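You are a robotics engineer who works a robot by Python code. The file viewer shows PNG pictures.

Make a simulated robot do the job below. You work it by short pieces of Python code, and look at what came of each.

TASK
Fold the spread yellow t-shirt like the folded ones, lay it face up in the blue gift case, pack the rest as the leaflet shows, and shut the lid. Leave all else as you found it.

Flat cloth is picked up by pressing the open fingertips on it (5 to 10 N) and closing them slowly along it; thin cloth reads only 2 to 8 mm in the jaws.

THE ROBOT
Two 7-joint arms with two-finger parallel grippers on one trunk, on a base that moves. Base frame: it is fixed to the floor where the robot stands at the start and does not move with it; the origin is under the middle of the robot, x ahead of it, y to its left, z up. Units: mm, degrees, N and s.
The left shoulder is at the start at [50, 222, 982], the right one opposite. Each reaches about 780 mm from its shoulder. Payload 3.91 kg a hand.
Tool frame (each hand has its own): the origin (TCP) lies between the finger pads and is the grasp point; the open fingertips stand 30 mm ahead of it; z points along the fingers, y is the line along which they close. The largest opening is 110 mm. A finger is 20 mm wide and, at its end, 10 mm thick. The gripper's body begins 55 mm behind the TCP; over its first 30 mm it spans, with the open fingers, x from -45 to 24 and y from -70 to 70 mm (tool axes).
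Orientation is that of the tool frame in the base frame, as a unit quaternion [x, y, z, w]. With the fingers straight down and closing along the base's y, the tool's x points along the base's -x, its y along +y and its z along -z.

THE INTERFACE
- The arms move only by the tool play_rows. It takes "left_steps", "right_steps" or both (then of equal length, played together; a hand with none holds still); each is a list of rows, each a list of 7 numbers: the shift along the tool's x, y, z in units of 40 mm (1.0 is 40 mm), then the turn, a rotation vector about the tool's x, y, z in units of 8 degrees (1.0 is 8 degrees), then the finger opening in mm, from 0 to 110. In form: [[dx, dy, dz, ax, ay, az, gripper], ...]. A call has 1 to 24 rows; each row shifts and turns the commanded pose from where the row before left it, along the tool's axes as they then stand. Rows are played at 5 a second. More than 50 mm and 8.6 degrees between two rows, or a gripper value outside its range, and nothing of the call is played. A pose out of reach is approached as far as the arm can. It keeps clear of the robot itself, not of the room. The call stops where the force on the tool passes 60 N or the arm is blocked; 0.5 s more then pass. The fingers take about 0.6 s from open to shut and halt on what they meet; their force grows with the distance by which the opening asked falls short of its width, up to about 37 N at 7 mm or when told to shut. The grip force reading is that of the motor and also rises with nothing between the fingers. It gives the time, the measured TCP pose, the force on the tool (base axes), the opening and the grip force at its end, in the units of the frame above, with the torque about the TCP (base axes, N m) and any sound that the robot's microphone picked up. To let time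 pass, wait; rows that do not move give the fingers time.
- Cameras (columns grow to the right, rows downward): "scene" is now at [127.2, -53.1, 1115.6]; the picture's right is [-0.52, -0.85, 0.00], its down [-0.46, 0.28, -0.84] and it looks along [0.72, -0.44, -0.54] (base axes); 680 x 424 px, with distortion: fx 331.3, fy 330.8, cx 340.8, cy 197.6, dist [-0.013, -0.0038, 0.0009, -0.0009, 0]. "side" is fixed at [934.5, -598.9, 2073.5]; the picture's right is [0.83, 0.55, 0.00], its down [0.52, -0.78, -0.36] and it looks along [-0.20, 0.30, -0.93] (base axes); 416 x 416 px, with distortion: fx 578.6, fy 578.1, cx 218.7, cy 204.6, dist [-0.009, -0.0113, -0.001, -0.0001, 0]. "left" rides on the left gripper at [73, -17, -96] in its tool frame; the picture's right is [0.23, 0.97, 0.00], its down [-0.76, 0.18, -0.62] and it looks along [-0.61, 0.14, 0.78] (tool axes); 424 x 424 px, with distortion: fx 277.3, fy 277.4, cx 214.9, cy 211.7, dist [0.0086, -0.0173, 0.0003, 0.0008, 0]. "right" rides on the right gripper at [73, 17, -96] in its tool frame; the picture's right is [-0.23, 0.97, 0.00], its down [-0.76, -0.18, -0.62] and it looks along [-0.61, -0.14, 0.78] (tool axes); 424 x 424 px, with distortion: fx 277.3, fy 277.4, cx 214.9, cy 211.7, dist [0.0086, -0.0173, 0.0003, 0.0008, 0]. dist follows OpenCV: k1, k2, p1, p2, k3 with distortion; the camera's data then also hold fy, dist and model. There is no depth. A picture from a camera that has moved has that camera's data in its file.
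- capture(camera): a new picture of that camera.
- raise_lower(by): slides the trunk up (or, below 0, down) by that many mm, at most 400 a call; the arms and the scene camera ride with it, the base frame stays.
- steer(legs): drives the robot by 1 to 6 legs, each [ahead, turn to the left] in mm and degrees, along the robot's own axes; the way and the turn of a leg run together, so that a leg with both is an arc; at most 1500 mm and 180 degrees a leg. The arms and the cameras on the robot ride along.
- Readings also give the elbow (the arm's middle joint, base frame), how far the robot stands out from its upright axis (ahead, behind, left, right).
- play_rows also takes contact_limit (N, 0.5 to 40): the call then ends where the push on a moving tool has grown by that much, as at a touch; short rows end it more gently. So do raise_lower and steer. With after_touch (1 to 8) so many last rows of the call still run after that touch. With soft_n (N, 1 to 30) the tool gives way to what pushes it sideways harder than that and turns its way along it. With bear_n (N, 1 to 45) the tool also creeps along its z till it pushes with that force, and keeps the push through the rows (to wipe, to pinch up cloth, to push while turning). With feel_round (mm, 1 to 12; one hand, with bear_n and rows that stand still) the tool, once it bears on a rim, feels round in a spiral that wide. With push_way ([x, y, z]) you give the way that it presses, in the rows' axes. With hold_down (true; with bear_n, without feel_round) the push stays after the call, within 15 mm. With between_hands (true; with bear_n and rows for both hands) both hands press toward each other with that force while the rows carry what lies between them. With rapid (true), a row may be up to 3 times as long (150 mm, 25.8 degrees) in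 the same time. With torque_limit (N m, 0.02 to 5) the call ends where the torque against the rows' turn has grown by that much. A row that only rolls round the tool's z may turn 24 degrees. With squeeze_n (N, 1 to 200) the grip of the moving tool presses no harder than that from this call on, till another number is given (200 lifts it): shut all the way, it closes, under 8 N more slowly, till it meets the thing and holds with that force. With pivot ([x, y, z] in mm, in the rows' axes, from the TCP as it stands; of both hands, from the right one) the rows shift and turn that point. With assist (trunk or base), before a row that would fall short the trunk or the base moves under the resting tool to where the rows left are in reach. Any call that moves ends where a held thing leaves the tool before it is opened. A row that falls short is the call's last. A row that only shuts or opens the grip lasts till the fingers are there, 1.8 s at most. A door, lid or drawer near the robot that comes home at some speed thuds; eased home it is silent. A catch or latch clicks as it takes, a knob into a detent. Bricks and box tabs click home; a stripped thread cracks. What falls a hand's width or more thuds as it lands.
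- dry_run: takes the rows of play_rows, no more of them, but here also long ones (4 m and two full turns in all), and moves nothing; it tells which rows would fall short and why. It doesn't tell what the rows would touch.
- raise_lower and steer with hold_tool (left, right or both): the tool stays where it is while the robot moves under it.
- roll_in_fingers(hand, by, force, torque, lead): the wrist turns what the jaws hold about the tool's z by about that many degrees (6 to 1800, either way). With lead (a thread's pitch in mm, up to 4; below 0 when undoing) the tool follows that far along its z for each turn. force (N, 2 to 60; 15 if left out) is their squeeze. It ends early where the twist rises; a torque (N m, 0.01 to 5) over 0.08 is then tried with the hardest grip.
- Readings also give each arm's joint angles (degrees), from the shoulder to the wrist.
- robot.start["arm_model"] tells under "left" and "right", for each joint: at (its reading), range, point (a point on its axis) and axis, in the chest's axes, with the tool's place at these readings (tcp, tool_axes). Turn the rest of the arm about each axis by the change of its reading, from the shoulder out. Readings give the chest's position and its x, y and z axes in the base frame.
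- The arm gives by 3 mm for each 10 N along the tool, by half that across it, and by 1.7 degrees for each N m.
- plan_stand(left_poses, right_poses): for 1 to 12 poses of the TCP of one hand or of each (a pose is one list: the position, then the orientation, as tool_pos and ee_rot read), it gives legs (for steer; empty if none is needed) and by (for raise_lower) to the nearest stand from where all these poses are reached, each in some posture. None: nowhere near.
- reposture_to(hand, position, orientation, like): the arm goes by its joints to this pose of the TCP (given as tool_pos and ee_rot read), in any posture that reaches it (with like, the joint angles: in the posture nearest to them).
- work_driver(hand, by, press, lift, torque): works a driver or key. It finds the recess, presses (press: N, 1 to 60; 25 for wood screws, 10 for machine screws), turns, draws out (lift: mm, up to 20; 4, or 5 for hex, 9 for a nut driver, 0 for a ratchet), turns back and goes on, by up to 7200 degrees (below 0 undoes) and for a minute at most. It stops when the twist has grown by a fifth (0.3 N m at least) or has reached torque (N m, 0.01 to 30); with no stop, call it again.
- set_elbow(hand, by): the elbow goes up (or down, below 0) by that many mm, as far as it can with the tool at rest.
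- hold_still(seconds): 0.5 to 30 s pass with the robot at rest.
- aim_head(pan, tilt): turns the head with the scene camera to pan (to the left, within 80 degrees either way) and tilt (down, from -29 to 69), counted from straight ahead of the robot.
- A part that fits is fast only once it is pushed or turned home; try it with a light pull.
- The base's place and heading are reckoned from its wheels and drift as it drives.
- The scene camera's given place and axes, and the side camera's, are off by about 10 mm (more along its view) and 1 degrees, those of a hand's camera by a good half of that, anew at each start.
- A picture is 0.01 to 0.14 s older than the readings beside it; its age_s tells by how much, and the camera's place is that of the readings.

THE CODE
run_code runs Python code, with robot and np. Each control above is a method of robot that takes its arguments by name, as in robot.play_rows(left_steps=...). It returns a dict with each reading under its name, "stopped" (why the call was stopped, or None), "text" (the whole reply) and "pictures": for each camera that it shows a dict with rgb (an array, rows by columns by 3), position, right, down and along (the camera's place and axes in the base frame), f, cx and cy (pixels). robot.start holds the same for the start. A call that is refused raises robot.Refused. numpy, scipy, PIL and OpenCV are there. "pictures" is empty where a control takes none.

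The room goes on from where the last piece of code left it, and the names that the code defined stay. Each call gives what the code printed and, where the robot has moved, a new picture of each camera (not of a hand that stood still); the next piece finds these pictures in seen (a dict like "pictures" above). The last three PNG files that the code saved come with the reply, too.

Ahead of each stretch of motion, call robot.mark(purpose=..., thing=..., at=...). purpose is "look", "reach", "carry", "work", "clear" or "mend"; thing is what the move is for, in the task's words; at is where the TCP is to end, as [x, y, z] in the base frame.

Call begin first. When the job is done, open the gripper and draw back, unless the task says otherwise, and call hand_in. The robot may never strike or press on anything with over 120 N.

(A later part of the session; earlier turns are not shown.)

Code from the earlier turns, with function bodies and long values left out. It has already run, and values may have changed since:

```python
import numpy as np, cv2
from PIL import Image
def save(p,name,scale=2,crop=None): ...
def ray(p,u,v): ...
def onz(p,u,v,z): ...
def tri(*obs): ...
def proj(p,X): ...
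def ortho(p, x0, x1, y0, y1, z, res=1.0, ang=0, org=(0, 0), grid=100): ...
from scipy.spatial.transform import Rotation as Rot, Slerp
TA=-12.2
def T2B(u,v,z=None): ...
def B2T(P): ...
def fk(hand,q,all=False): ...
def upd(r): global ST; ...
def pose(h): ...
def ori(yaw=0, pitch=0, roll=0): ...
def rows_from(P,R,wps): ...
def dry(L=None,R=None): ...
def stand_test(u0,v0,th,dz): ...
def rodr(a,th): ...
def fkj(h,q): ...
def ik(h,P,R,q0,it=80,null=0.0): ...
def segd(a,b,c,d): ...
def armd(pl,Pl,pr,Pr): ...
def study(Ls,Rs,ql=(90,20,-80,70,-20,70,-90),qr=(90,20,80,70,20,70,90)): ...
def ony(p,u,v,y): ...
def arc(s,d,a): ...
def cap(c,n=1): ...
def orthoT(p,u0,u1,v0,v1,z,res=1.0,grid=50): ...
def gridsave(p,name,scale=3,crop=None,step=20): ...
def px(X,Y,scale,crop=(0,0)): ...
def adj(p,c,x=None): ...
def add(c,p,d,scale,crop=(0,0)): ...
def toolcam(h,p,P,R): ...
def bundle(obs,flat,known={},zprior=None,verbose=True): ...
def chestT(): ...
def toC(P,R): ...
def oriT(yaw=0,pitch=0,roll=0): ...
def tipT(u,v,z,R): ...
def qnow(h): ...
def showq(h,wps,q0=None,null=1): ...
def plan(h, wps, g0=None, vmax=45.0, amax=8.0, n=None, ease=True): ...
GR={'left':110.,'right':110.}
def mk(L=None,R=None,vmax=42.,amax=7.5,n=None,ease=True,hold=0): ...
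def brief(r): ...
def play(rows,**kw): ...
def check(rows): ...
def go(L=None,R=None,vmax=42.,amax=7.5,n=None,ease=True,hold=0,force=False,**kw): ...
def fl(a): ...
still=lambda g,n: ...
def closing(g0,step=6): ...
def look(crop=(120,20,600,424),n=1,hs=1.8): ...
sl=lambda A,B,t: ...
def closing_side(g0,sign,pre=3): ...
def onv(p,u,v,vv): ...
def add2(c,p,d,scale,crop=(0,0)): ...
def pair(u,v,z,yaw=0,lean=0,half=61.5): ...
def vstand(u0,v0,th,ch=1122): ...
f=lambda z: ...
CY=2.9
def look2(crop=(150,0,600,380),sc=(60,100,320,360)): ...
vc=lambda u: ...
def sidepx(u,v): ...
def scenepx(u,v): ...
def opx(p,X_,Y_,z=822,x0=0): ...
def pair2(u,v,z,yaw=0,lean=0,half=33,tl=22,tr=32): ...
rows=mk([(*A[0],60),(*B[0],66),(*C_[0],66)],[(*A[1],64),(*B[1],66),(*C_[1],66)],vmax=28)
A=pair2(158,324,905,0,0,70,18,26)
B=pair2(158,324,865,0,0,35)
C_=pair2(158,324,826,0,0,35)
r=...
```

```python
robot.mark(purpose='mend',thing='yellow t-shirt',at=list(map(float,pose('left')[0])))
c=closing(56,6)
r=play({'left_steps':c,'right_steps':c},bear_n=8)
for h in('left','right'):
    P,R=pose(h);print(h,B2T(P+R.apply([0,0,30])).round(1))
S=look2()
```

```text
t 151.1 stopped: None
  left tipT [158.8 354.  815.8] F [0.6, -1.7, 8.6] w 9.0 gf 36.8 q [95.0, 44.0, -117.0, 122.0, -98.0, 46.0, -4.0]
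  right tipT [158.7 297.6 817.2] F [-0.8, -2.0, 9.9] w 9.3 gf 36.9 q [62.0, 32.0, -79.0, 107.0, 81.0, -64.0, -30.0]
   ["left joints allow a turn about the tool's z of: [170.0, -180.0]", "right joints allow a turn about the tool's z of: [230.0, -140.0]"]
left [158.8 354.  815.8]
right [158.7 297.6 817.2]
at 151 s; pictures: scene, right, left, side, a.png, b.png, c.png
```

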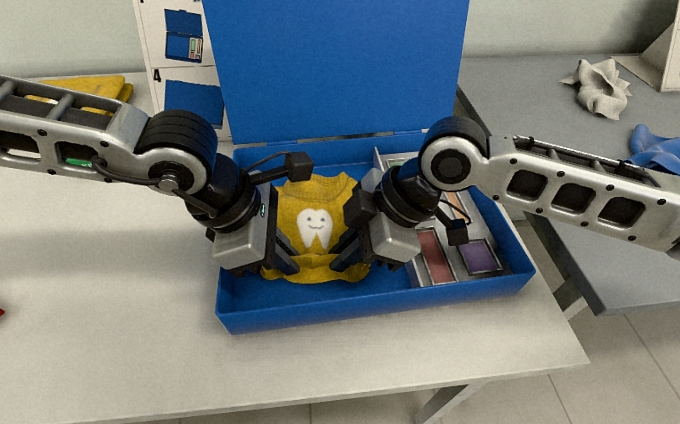

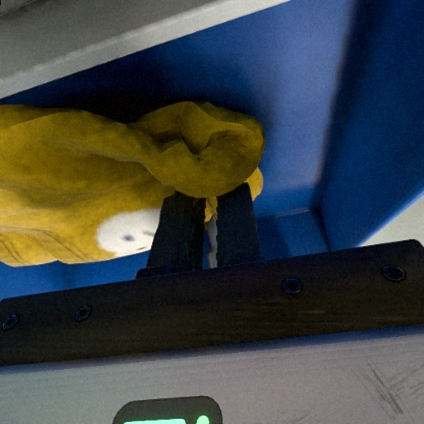

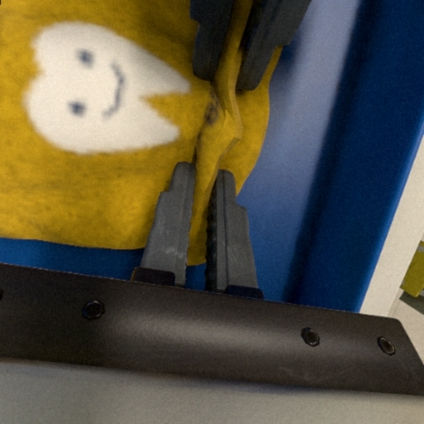

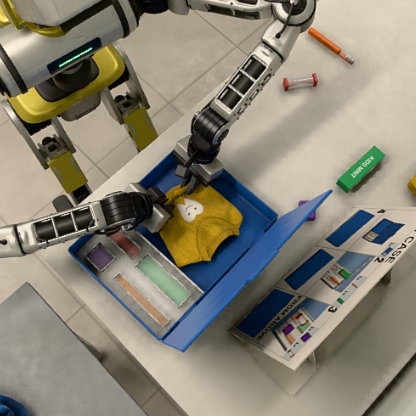

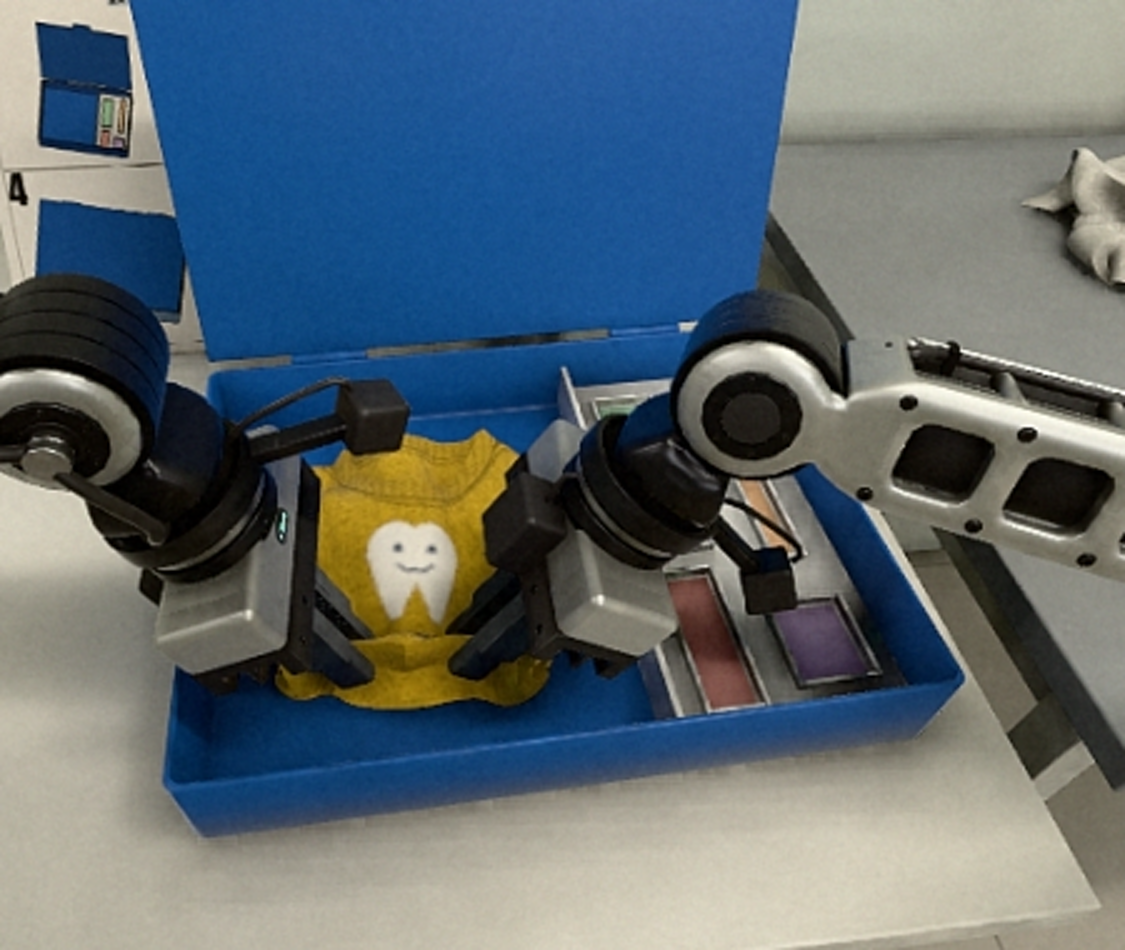

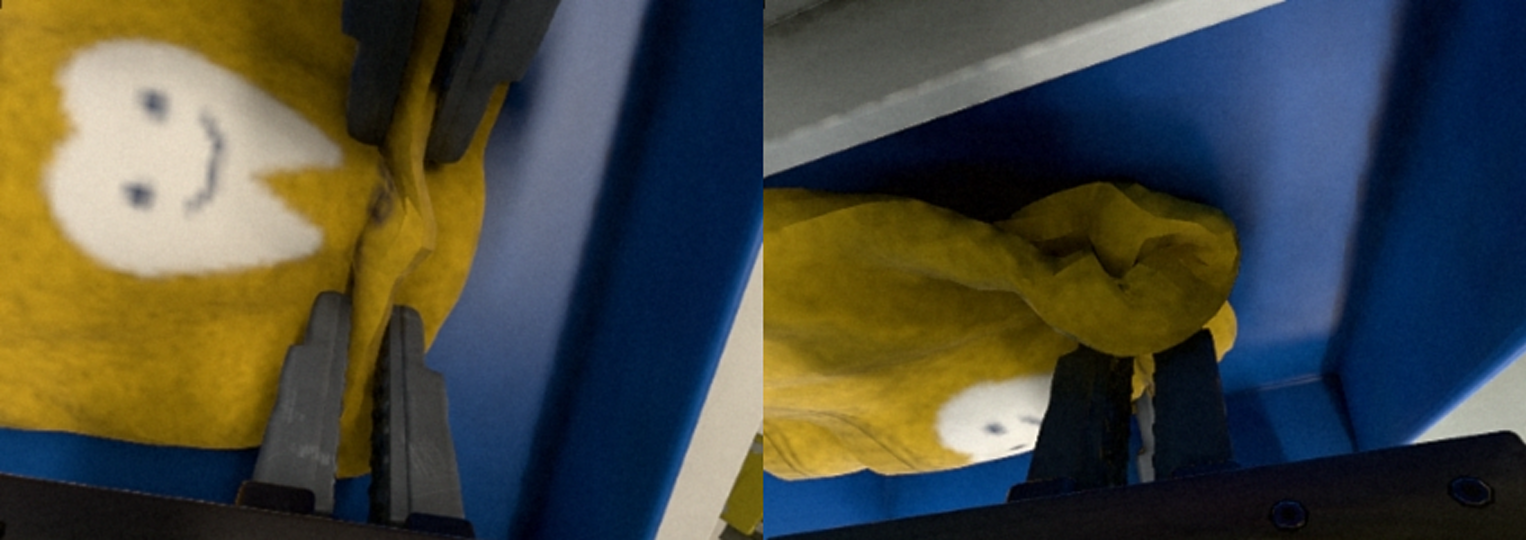

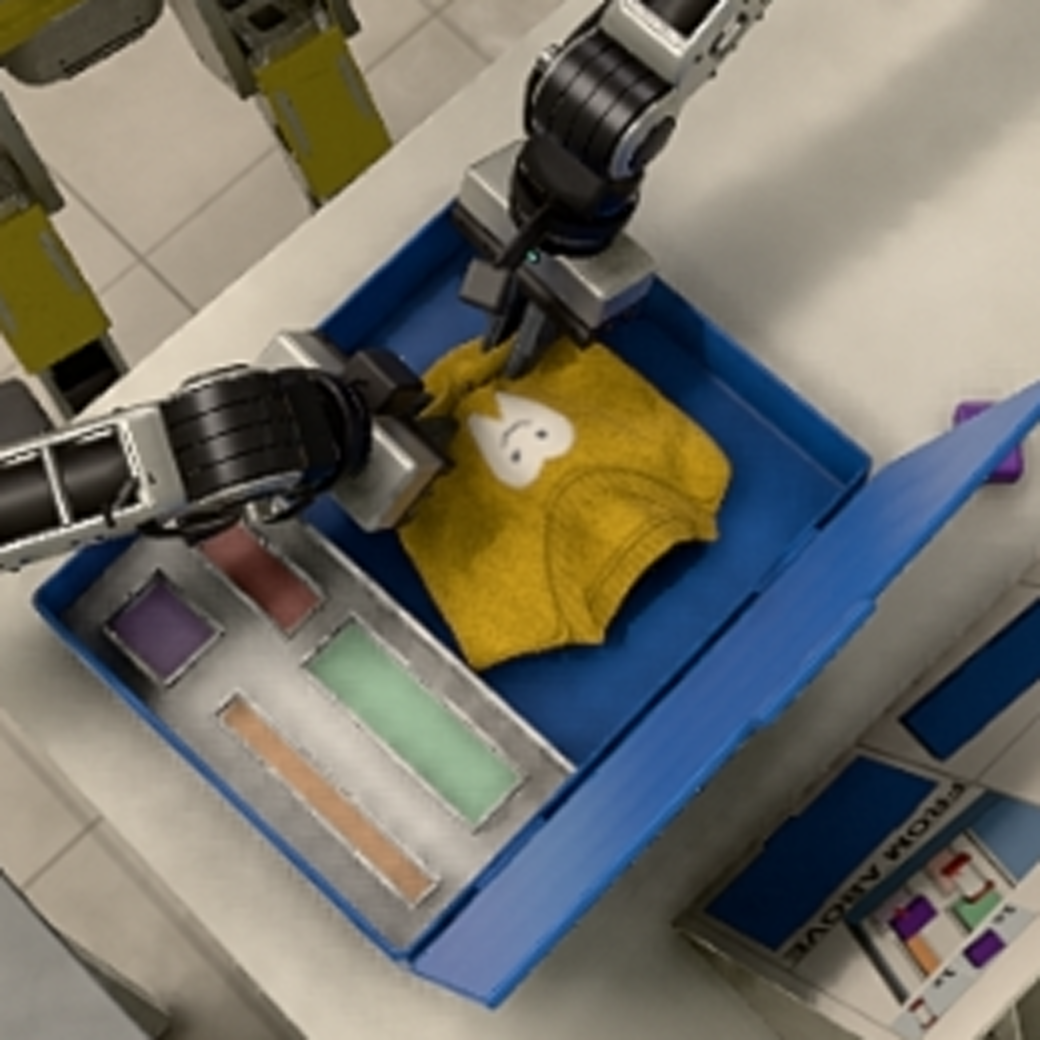

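```python
wp=[pair2(168,326,860,yaw=1,half=30),pair2(215,326,950,yaw=2,half=31),pair2(290,vc(290),1008,yaw=CY,half=31)]
L=[(w[0][0],w[0][1],0) for w in wp];R_=[(w[1][0],w[1][1],0) for w in wp]
robot.mark(purpose='mend',thing='yellow t-shirt',at=list(map(float,L[-1][0])))
r=go(L,R_,vmax=24,hold=2)
S=look2()
```

```text
dry: every row is in reach
t 154.6 stopped: None
  left tipT [ 288.8  361.  1004.4] F [-0.2, -1.0, 1.9] w 9.0 gf 36.7 q [109.0, 40.0, -100.0, 93.0, -65.0, 72.0, -28.0]
  right tipT [ 291.5  299.4 1002.4] F [0.0, 1.1, 0.3] w 9.0 gf 37.0 q [86.0, 13.0, -68.0, 69.0, 102.0, -86.0, -46.0]
   ["left joints allow a turn about the tool's z of: [140.0, -220.0]", "right joints allow a turn about the tool's z of: [220.0, -120.0]"]
at 155 s; pictures: scene, right, left, side, a.png, b.png, c.png
```

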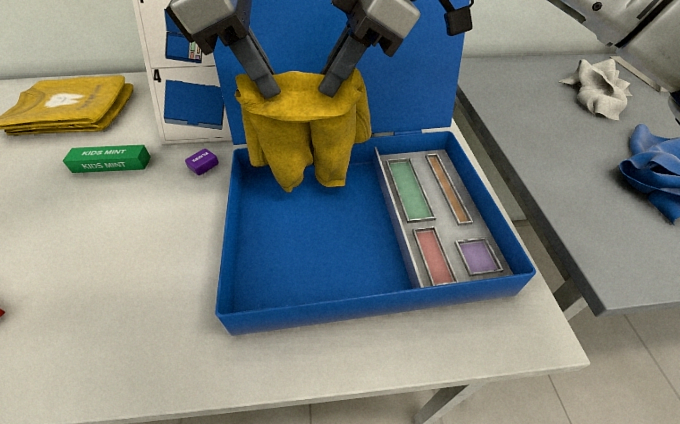

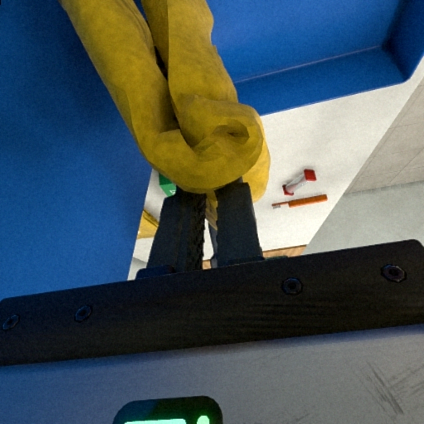

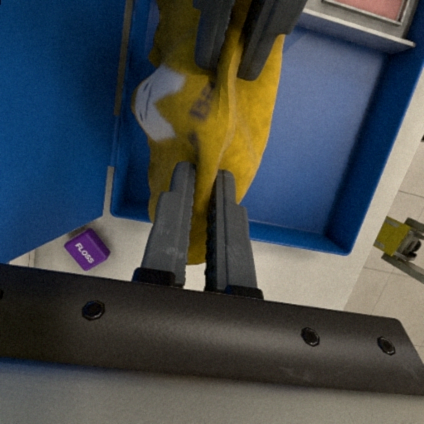

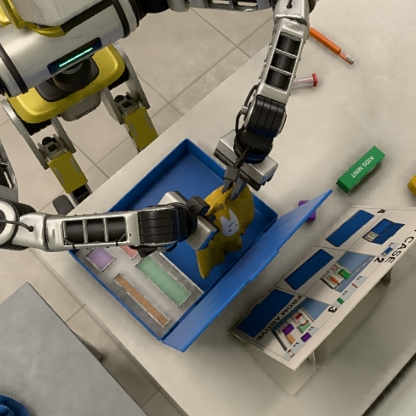

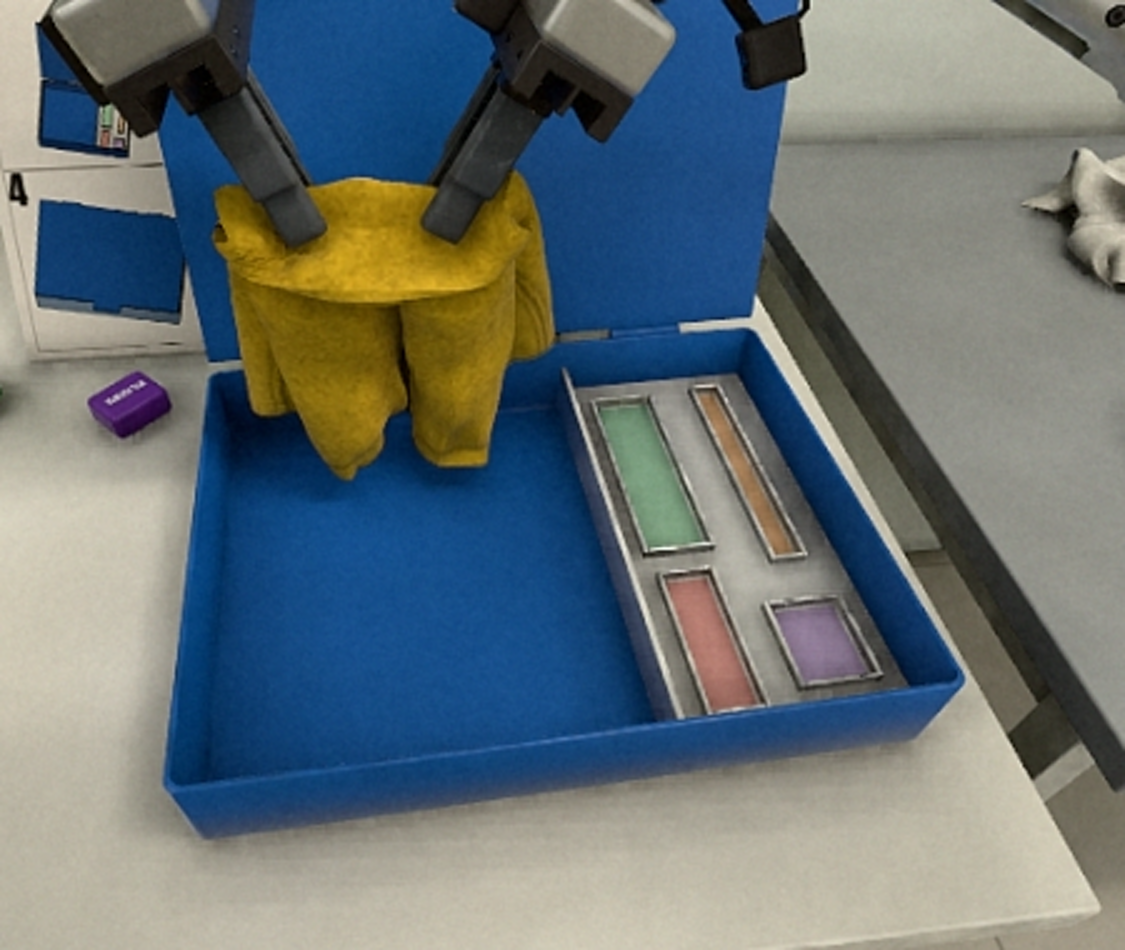

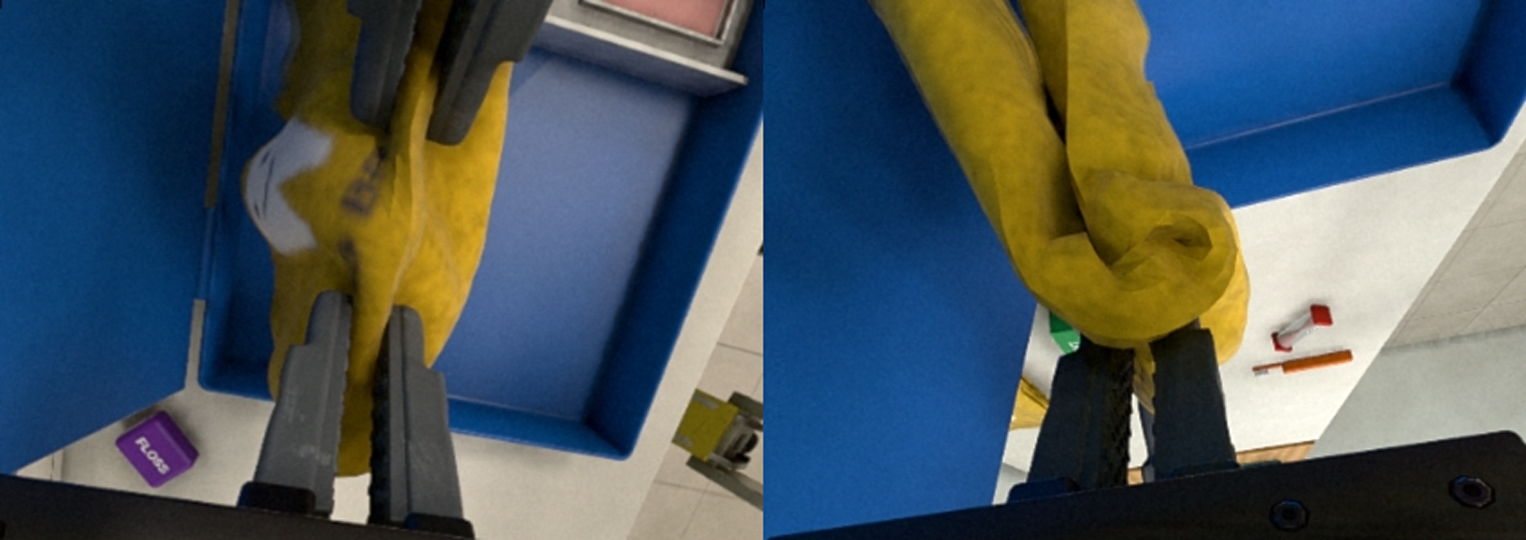

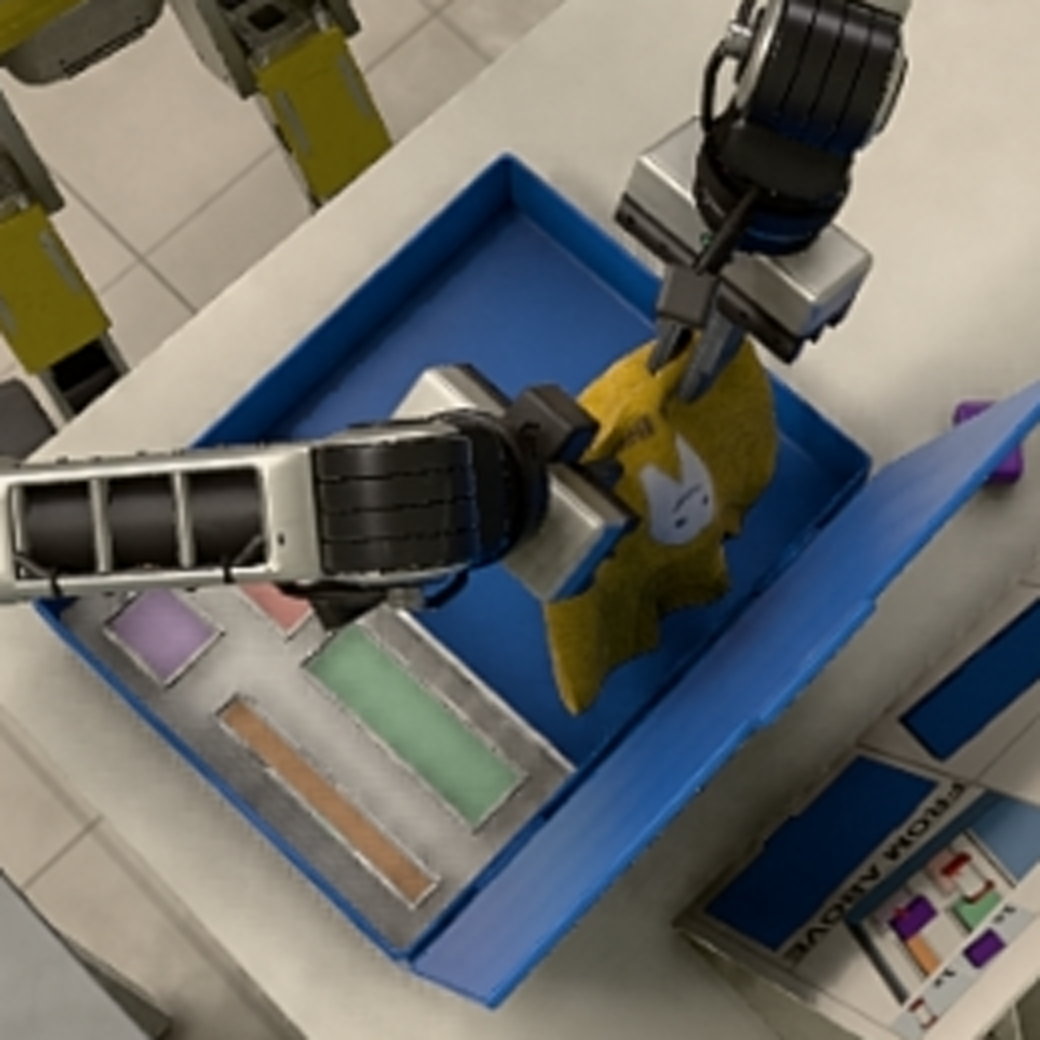

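```python
Sc=cap('scene',8);Sr=cap('right',6);Sd=cap('side',8);Sl=cap('left',6)
def enh(p,crop,scale,name,gam=0.7):
    x0,y0,x1,y1=crop
    im=p['rgb'][y0:y1,x0:x1].astype(float)/255
    im=(im**gam*255).astype(np.uint8)
    Image.fromarray(cv2.resize(im,None,fx=scale,fy=scale,interpolation=cv2.INTER_CUBIC)).save(name)
enh(Sc,(215,50,395,210),6.5,'a.png')
enh(Sr,(40,0,320,260),4,'b.png')
enh(Sd,(170,165,280,295),8,'c.png')
```

```text
at 155 s; pictures: a.png, b.png, c.png
```

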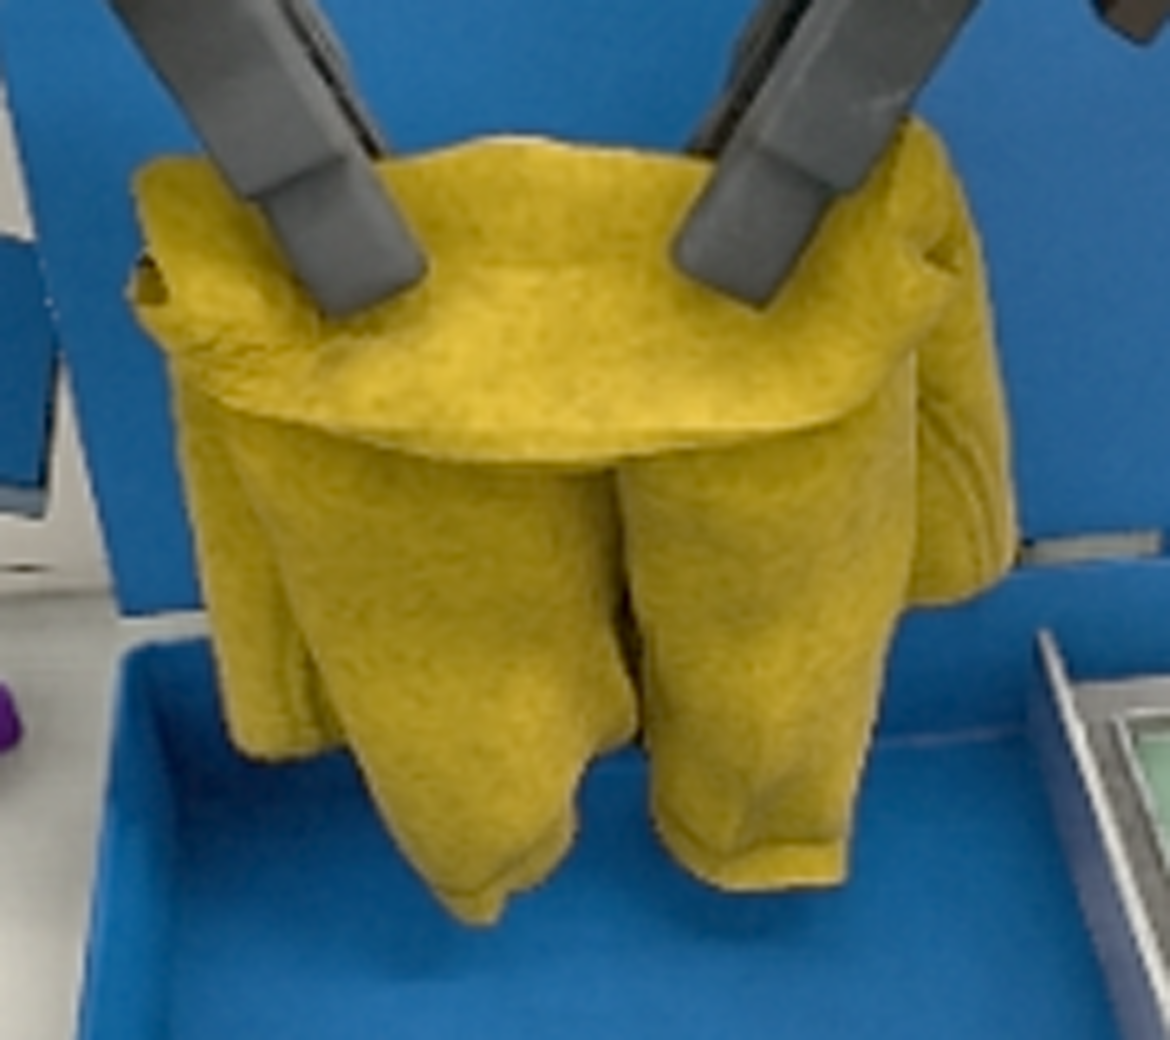

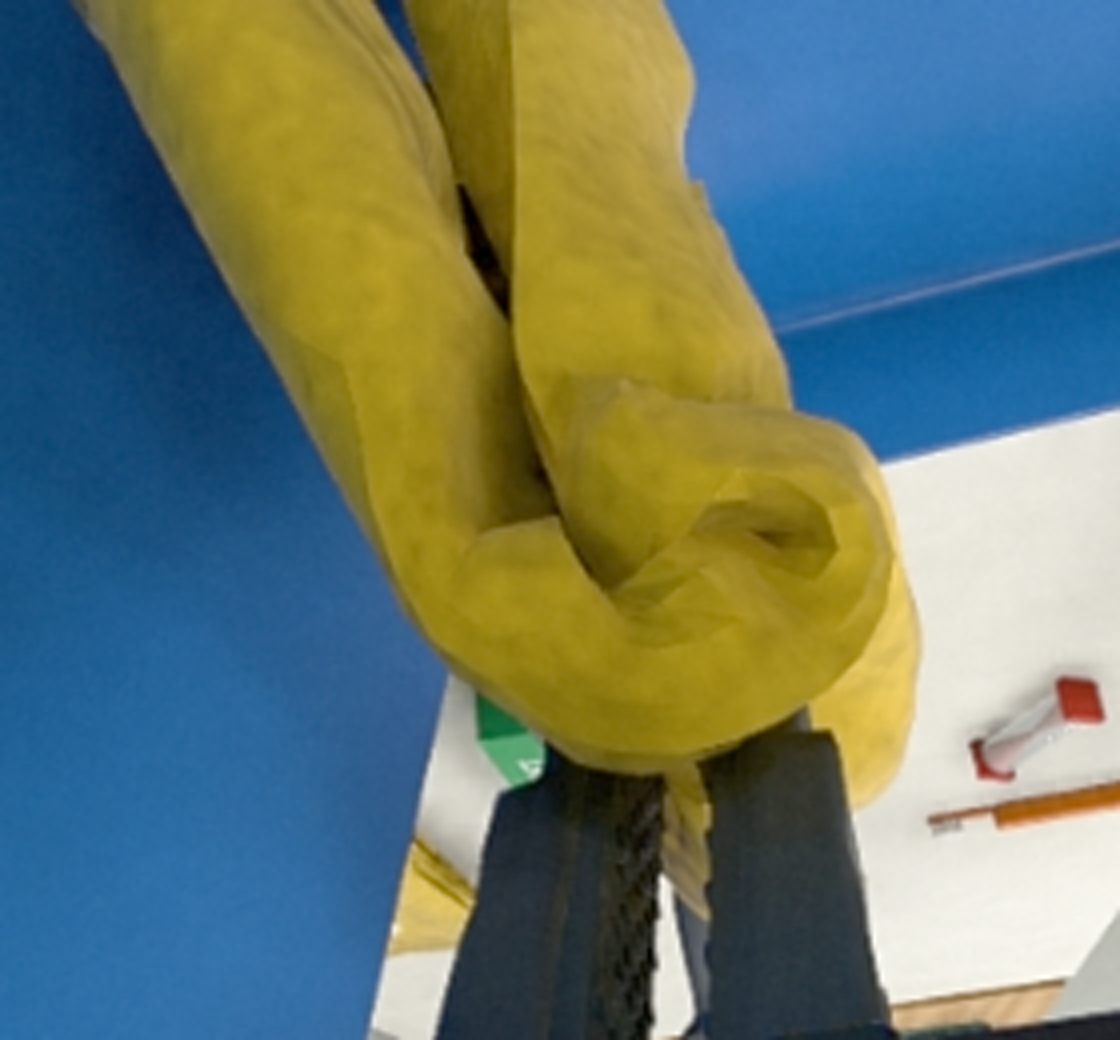

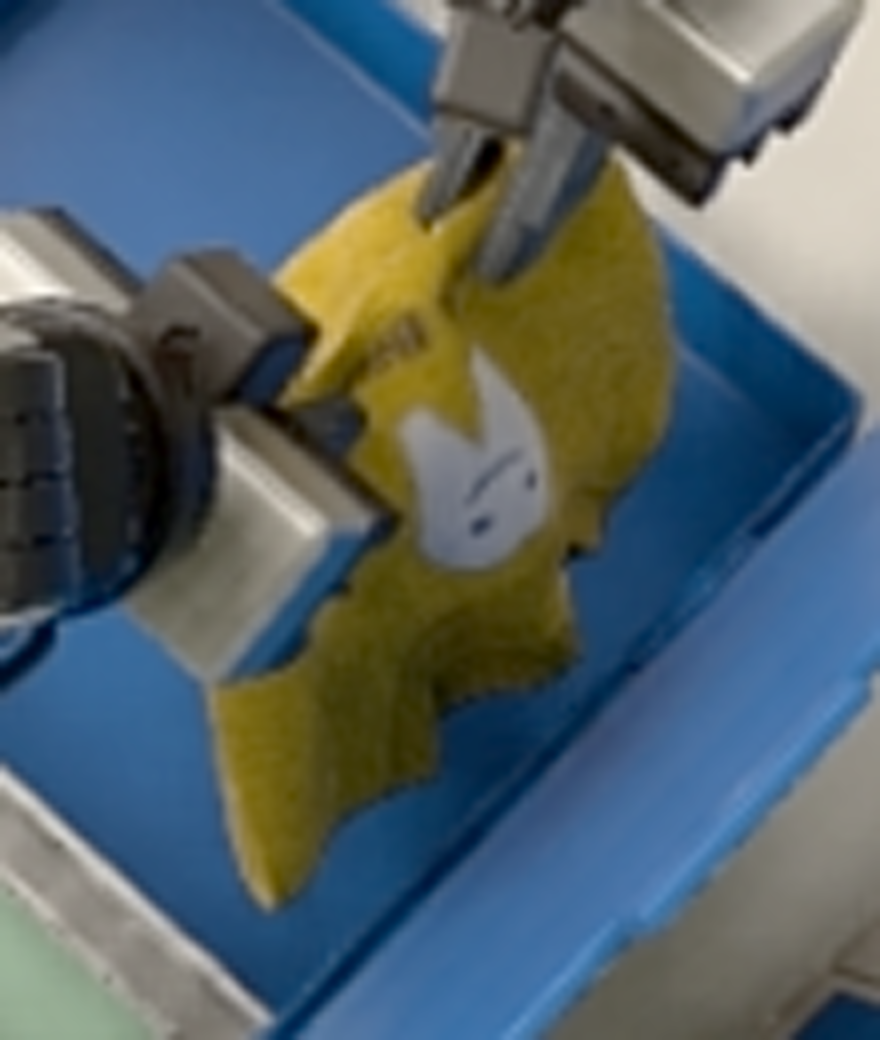

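```python
w=pair2(290,vc(290),1008,yaw=CY,half=38,tl=15,tr=25)
L=[(w[0][0],w[0][1],0)];R_=[(w[1][0],w[1][1],0)]
robot.mark(purpose='mend',thing='yellow t-shirt',at=list(map(float,L[-1][0])))
r=go(L,R_,n=4,hold=2,contact_limit=9)
Sc=cap('scene',6);Sr=cap('right',4);Sd=cap('side',6)
enh(Sc,(215,50,395,210),6.5,'a.png')
enh(Sr,(40,0,320,260),3,'b.png')
enh(Sd,(170,165,280,295),7,'c.png')
```

```text
dry: every row is in reach
t 156.8 stopped: None
  left tipT [ 288.   365.6 1008.2] F [-0.9, -3.8, -0.2] w 9.0 gf 36.6 q [113.0, 37.0, -103.0, 91.0, -65.0, 77.0, -27.0]
  right tipT [ 291.7  293.  1008.6] F [-0.3, 3.2, 0.0] w 9.0 gf 37.0 q [89.0, 12.0, -70.0, 68.0, 99.0, -90.0, -44.0]
   ["left joints allow a turn about the tool's z of: [150.0, -220.0]", "right joints allow a turn about the tool's z of: [220.0, -120.0]"]
at 158 s; pictures: scene, right, left, side, a.png, b.png, c.png
```

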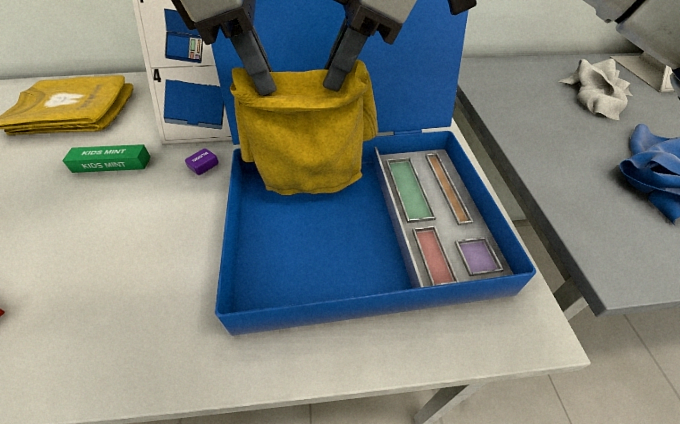

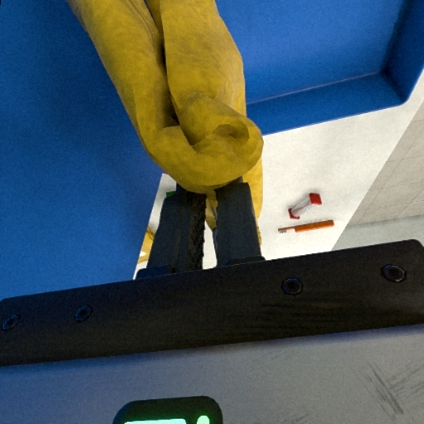

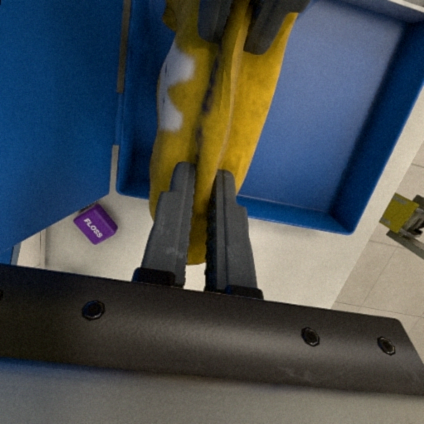

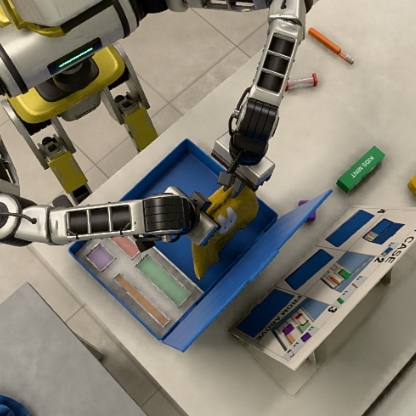

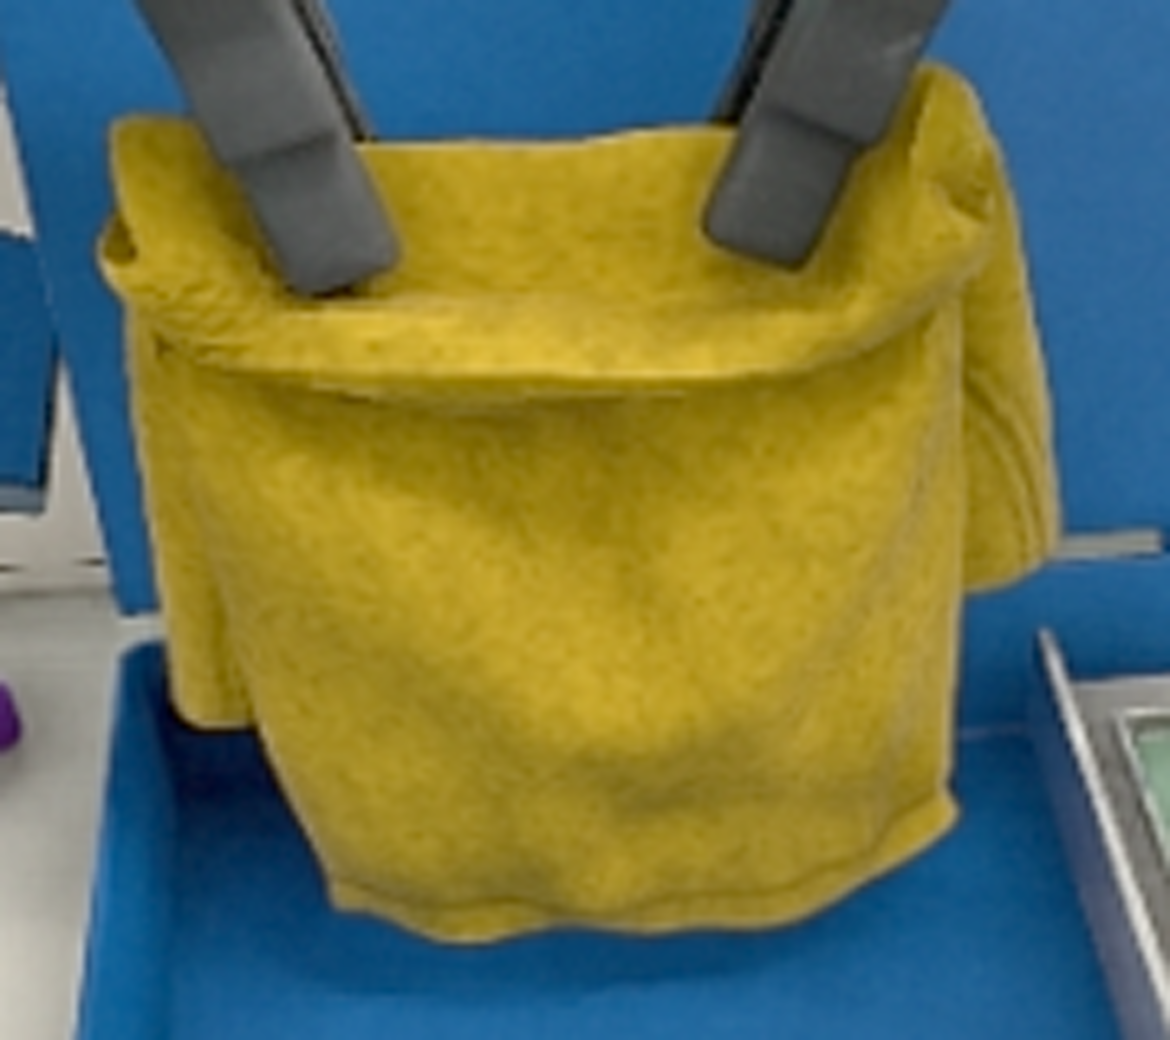

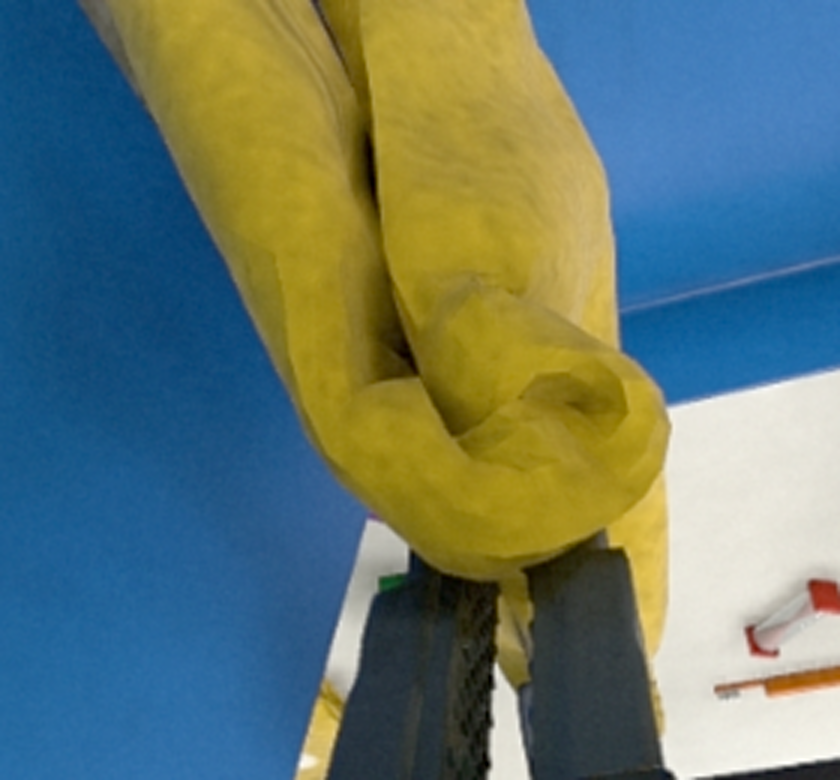

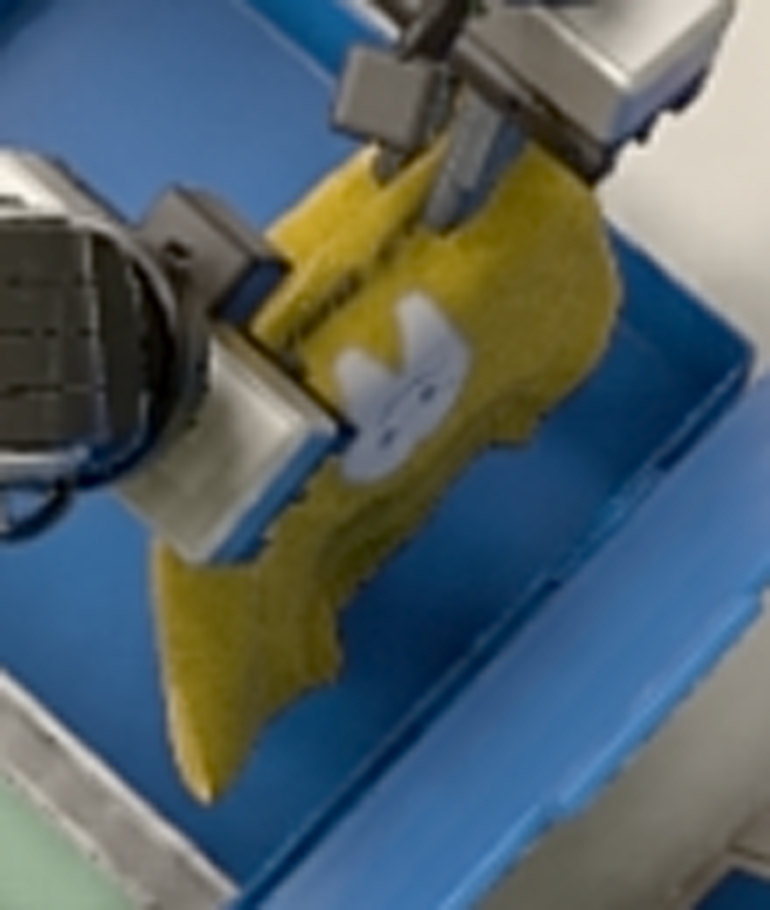

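```python
A=adj(Sc,'scene');D=adj(Sd,'side')
def zp(X,Y,s,c): return (c[0]+(X+0.5)/s-0.5,c[1]+(Y+0.5)/s-0.5)
ca=(215,50);cd=(170,165)
def onu(p,xy,u):
    a=B2T(onz(p,*xy,900.));b=B2T(onz(p,*xy,800.));t=(u-a[0])/(b[0]-a[0]);return (a+t*(b-a)).round(1)
try:
  for nm,X,Y,u in(('Lsh',175,715,300),('Rsh',1058,560,305),('hemL',335,900,280),('hemR',955,815,285),('hemM',640,930,270),('topL',112,125,290),('topR',950,68,292),('bulge',600,385,262)):
    print(nm,onu(A,zp(X,Y,6.5,ca),u))
except Exception as e: print(e)
```

```text
Lsh [300.  425.4 887.2]
Rsh [305.  224.3 914.3]
hemL [280.  395.  844.6]
hemR [285.  247.3 855.7]
hemM [270.  323.8 838.4]
topL [ 290.   404.6 1031.5]
topR [ 292.   256.4 1035.2]
bulge [262.  322.5 992.4]
at 158 s; pictures: none, as the robot has not moved
```

```python
for nm,a,b in(('Rsh',(1050,570),(205,798)),('Lsh',(180,720),(600,375)),):
    x,e=tri((A,*zp(*a,6.5,ca)),(D,*zp(*b,7,cd)));print(nm,B2T(x).round(1),e)
for nm,b in(('collarR',(338,672)),('collarL',(528,438)),('Rsh',(205,798)),('Lsh',(615,320))):
    print(nm,[B2T(onz(D,*zp(*b,7,cd),z)).round(0) for z in(840,860,880,900)])
```

```text
Rsh [340.3 218.1 884.3] [0.2, 0.2]
Lsh [323.9 419.8 861.8] [12.3, 12.3]
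collarR [array([332., 283., 840.]), array([336., 279., 860.]), array([340., 275., 880.]), array([344., 271., 900.])]
collarL [array([319., 382., 840.]), array([323., 376., 860.]), array([327., 370., 880.]), array([332., 365., 900.])]
Rsh [array([332., 225., 840.]), array([336., 222., 860.]), array([339., 219., 880.]), array([343., 216., 900.])]
Lsh [array([311., 431., 840.]), array([315., 424., 860.]), array([319., 418., 880.]), array([323., 411., 900.])]
at 158 s; pictures: none, as the robot has not moved
```

```python
def PW(lst,g=0):
    wp=[pair2(u,vc(u)+dv,z,yaw=CY,lean=ln,half=hf,tl=tl,tr=tl+10) for u,z,ln,hf,tl,dv in lst]
    return [(w[0][0],w[0][1],g) for w in wp],[(w[1][0],w[1][1],g) for w in wp]
L,R_=PW([(330,1008,9,38,16,0),(343,988,12,38,17,0)])
robot.mark(purpose='mend',thing='yellow t-shirt',at=list(map(float,L[-1][0])))
r=go(L,R_,vmax=16,hold=1)
Sc=cap('scene',6);Sr=cap('right',4);Sd=cap('side',6)
enh(Sc,(215,50,395,210),6,'a.png')
enh(Sr,(0,0,424,300),2.4,'b.png')
enh(Sd,(170,165,290,305),7,'c.png')
```

```text
dry: every row is in reach
t 159.1 stopped: None
  left tipT [340.3 369.3 988. ] F [1.3, -6.1, 1.1] w 9.0 gf 37.1 q [110.0, 37.0, -105.0, 90.0, -76.0, 68.0, -30.0]
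  right tipT [344.5 294.8 987.5] F [0.8, 4.6, 1.0] w 9.0 gf 36.8 q [86.0, 11.0, -70.0, 65.0, 92.0, -80.0, -53.0]
   ["left joints allow a turn about the tool's z of: [140.0, -220.0]", "right joints allow a turn about the tool's z of: [220.0, -110.0]"]
at 159 s; pictures: scene, right, left, side, a.png, b.png, c.png
```

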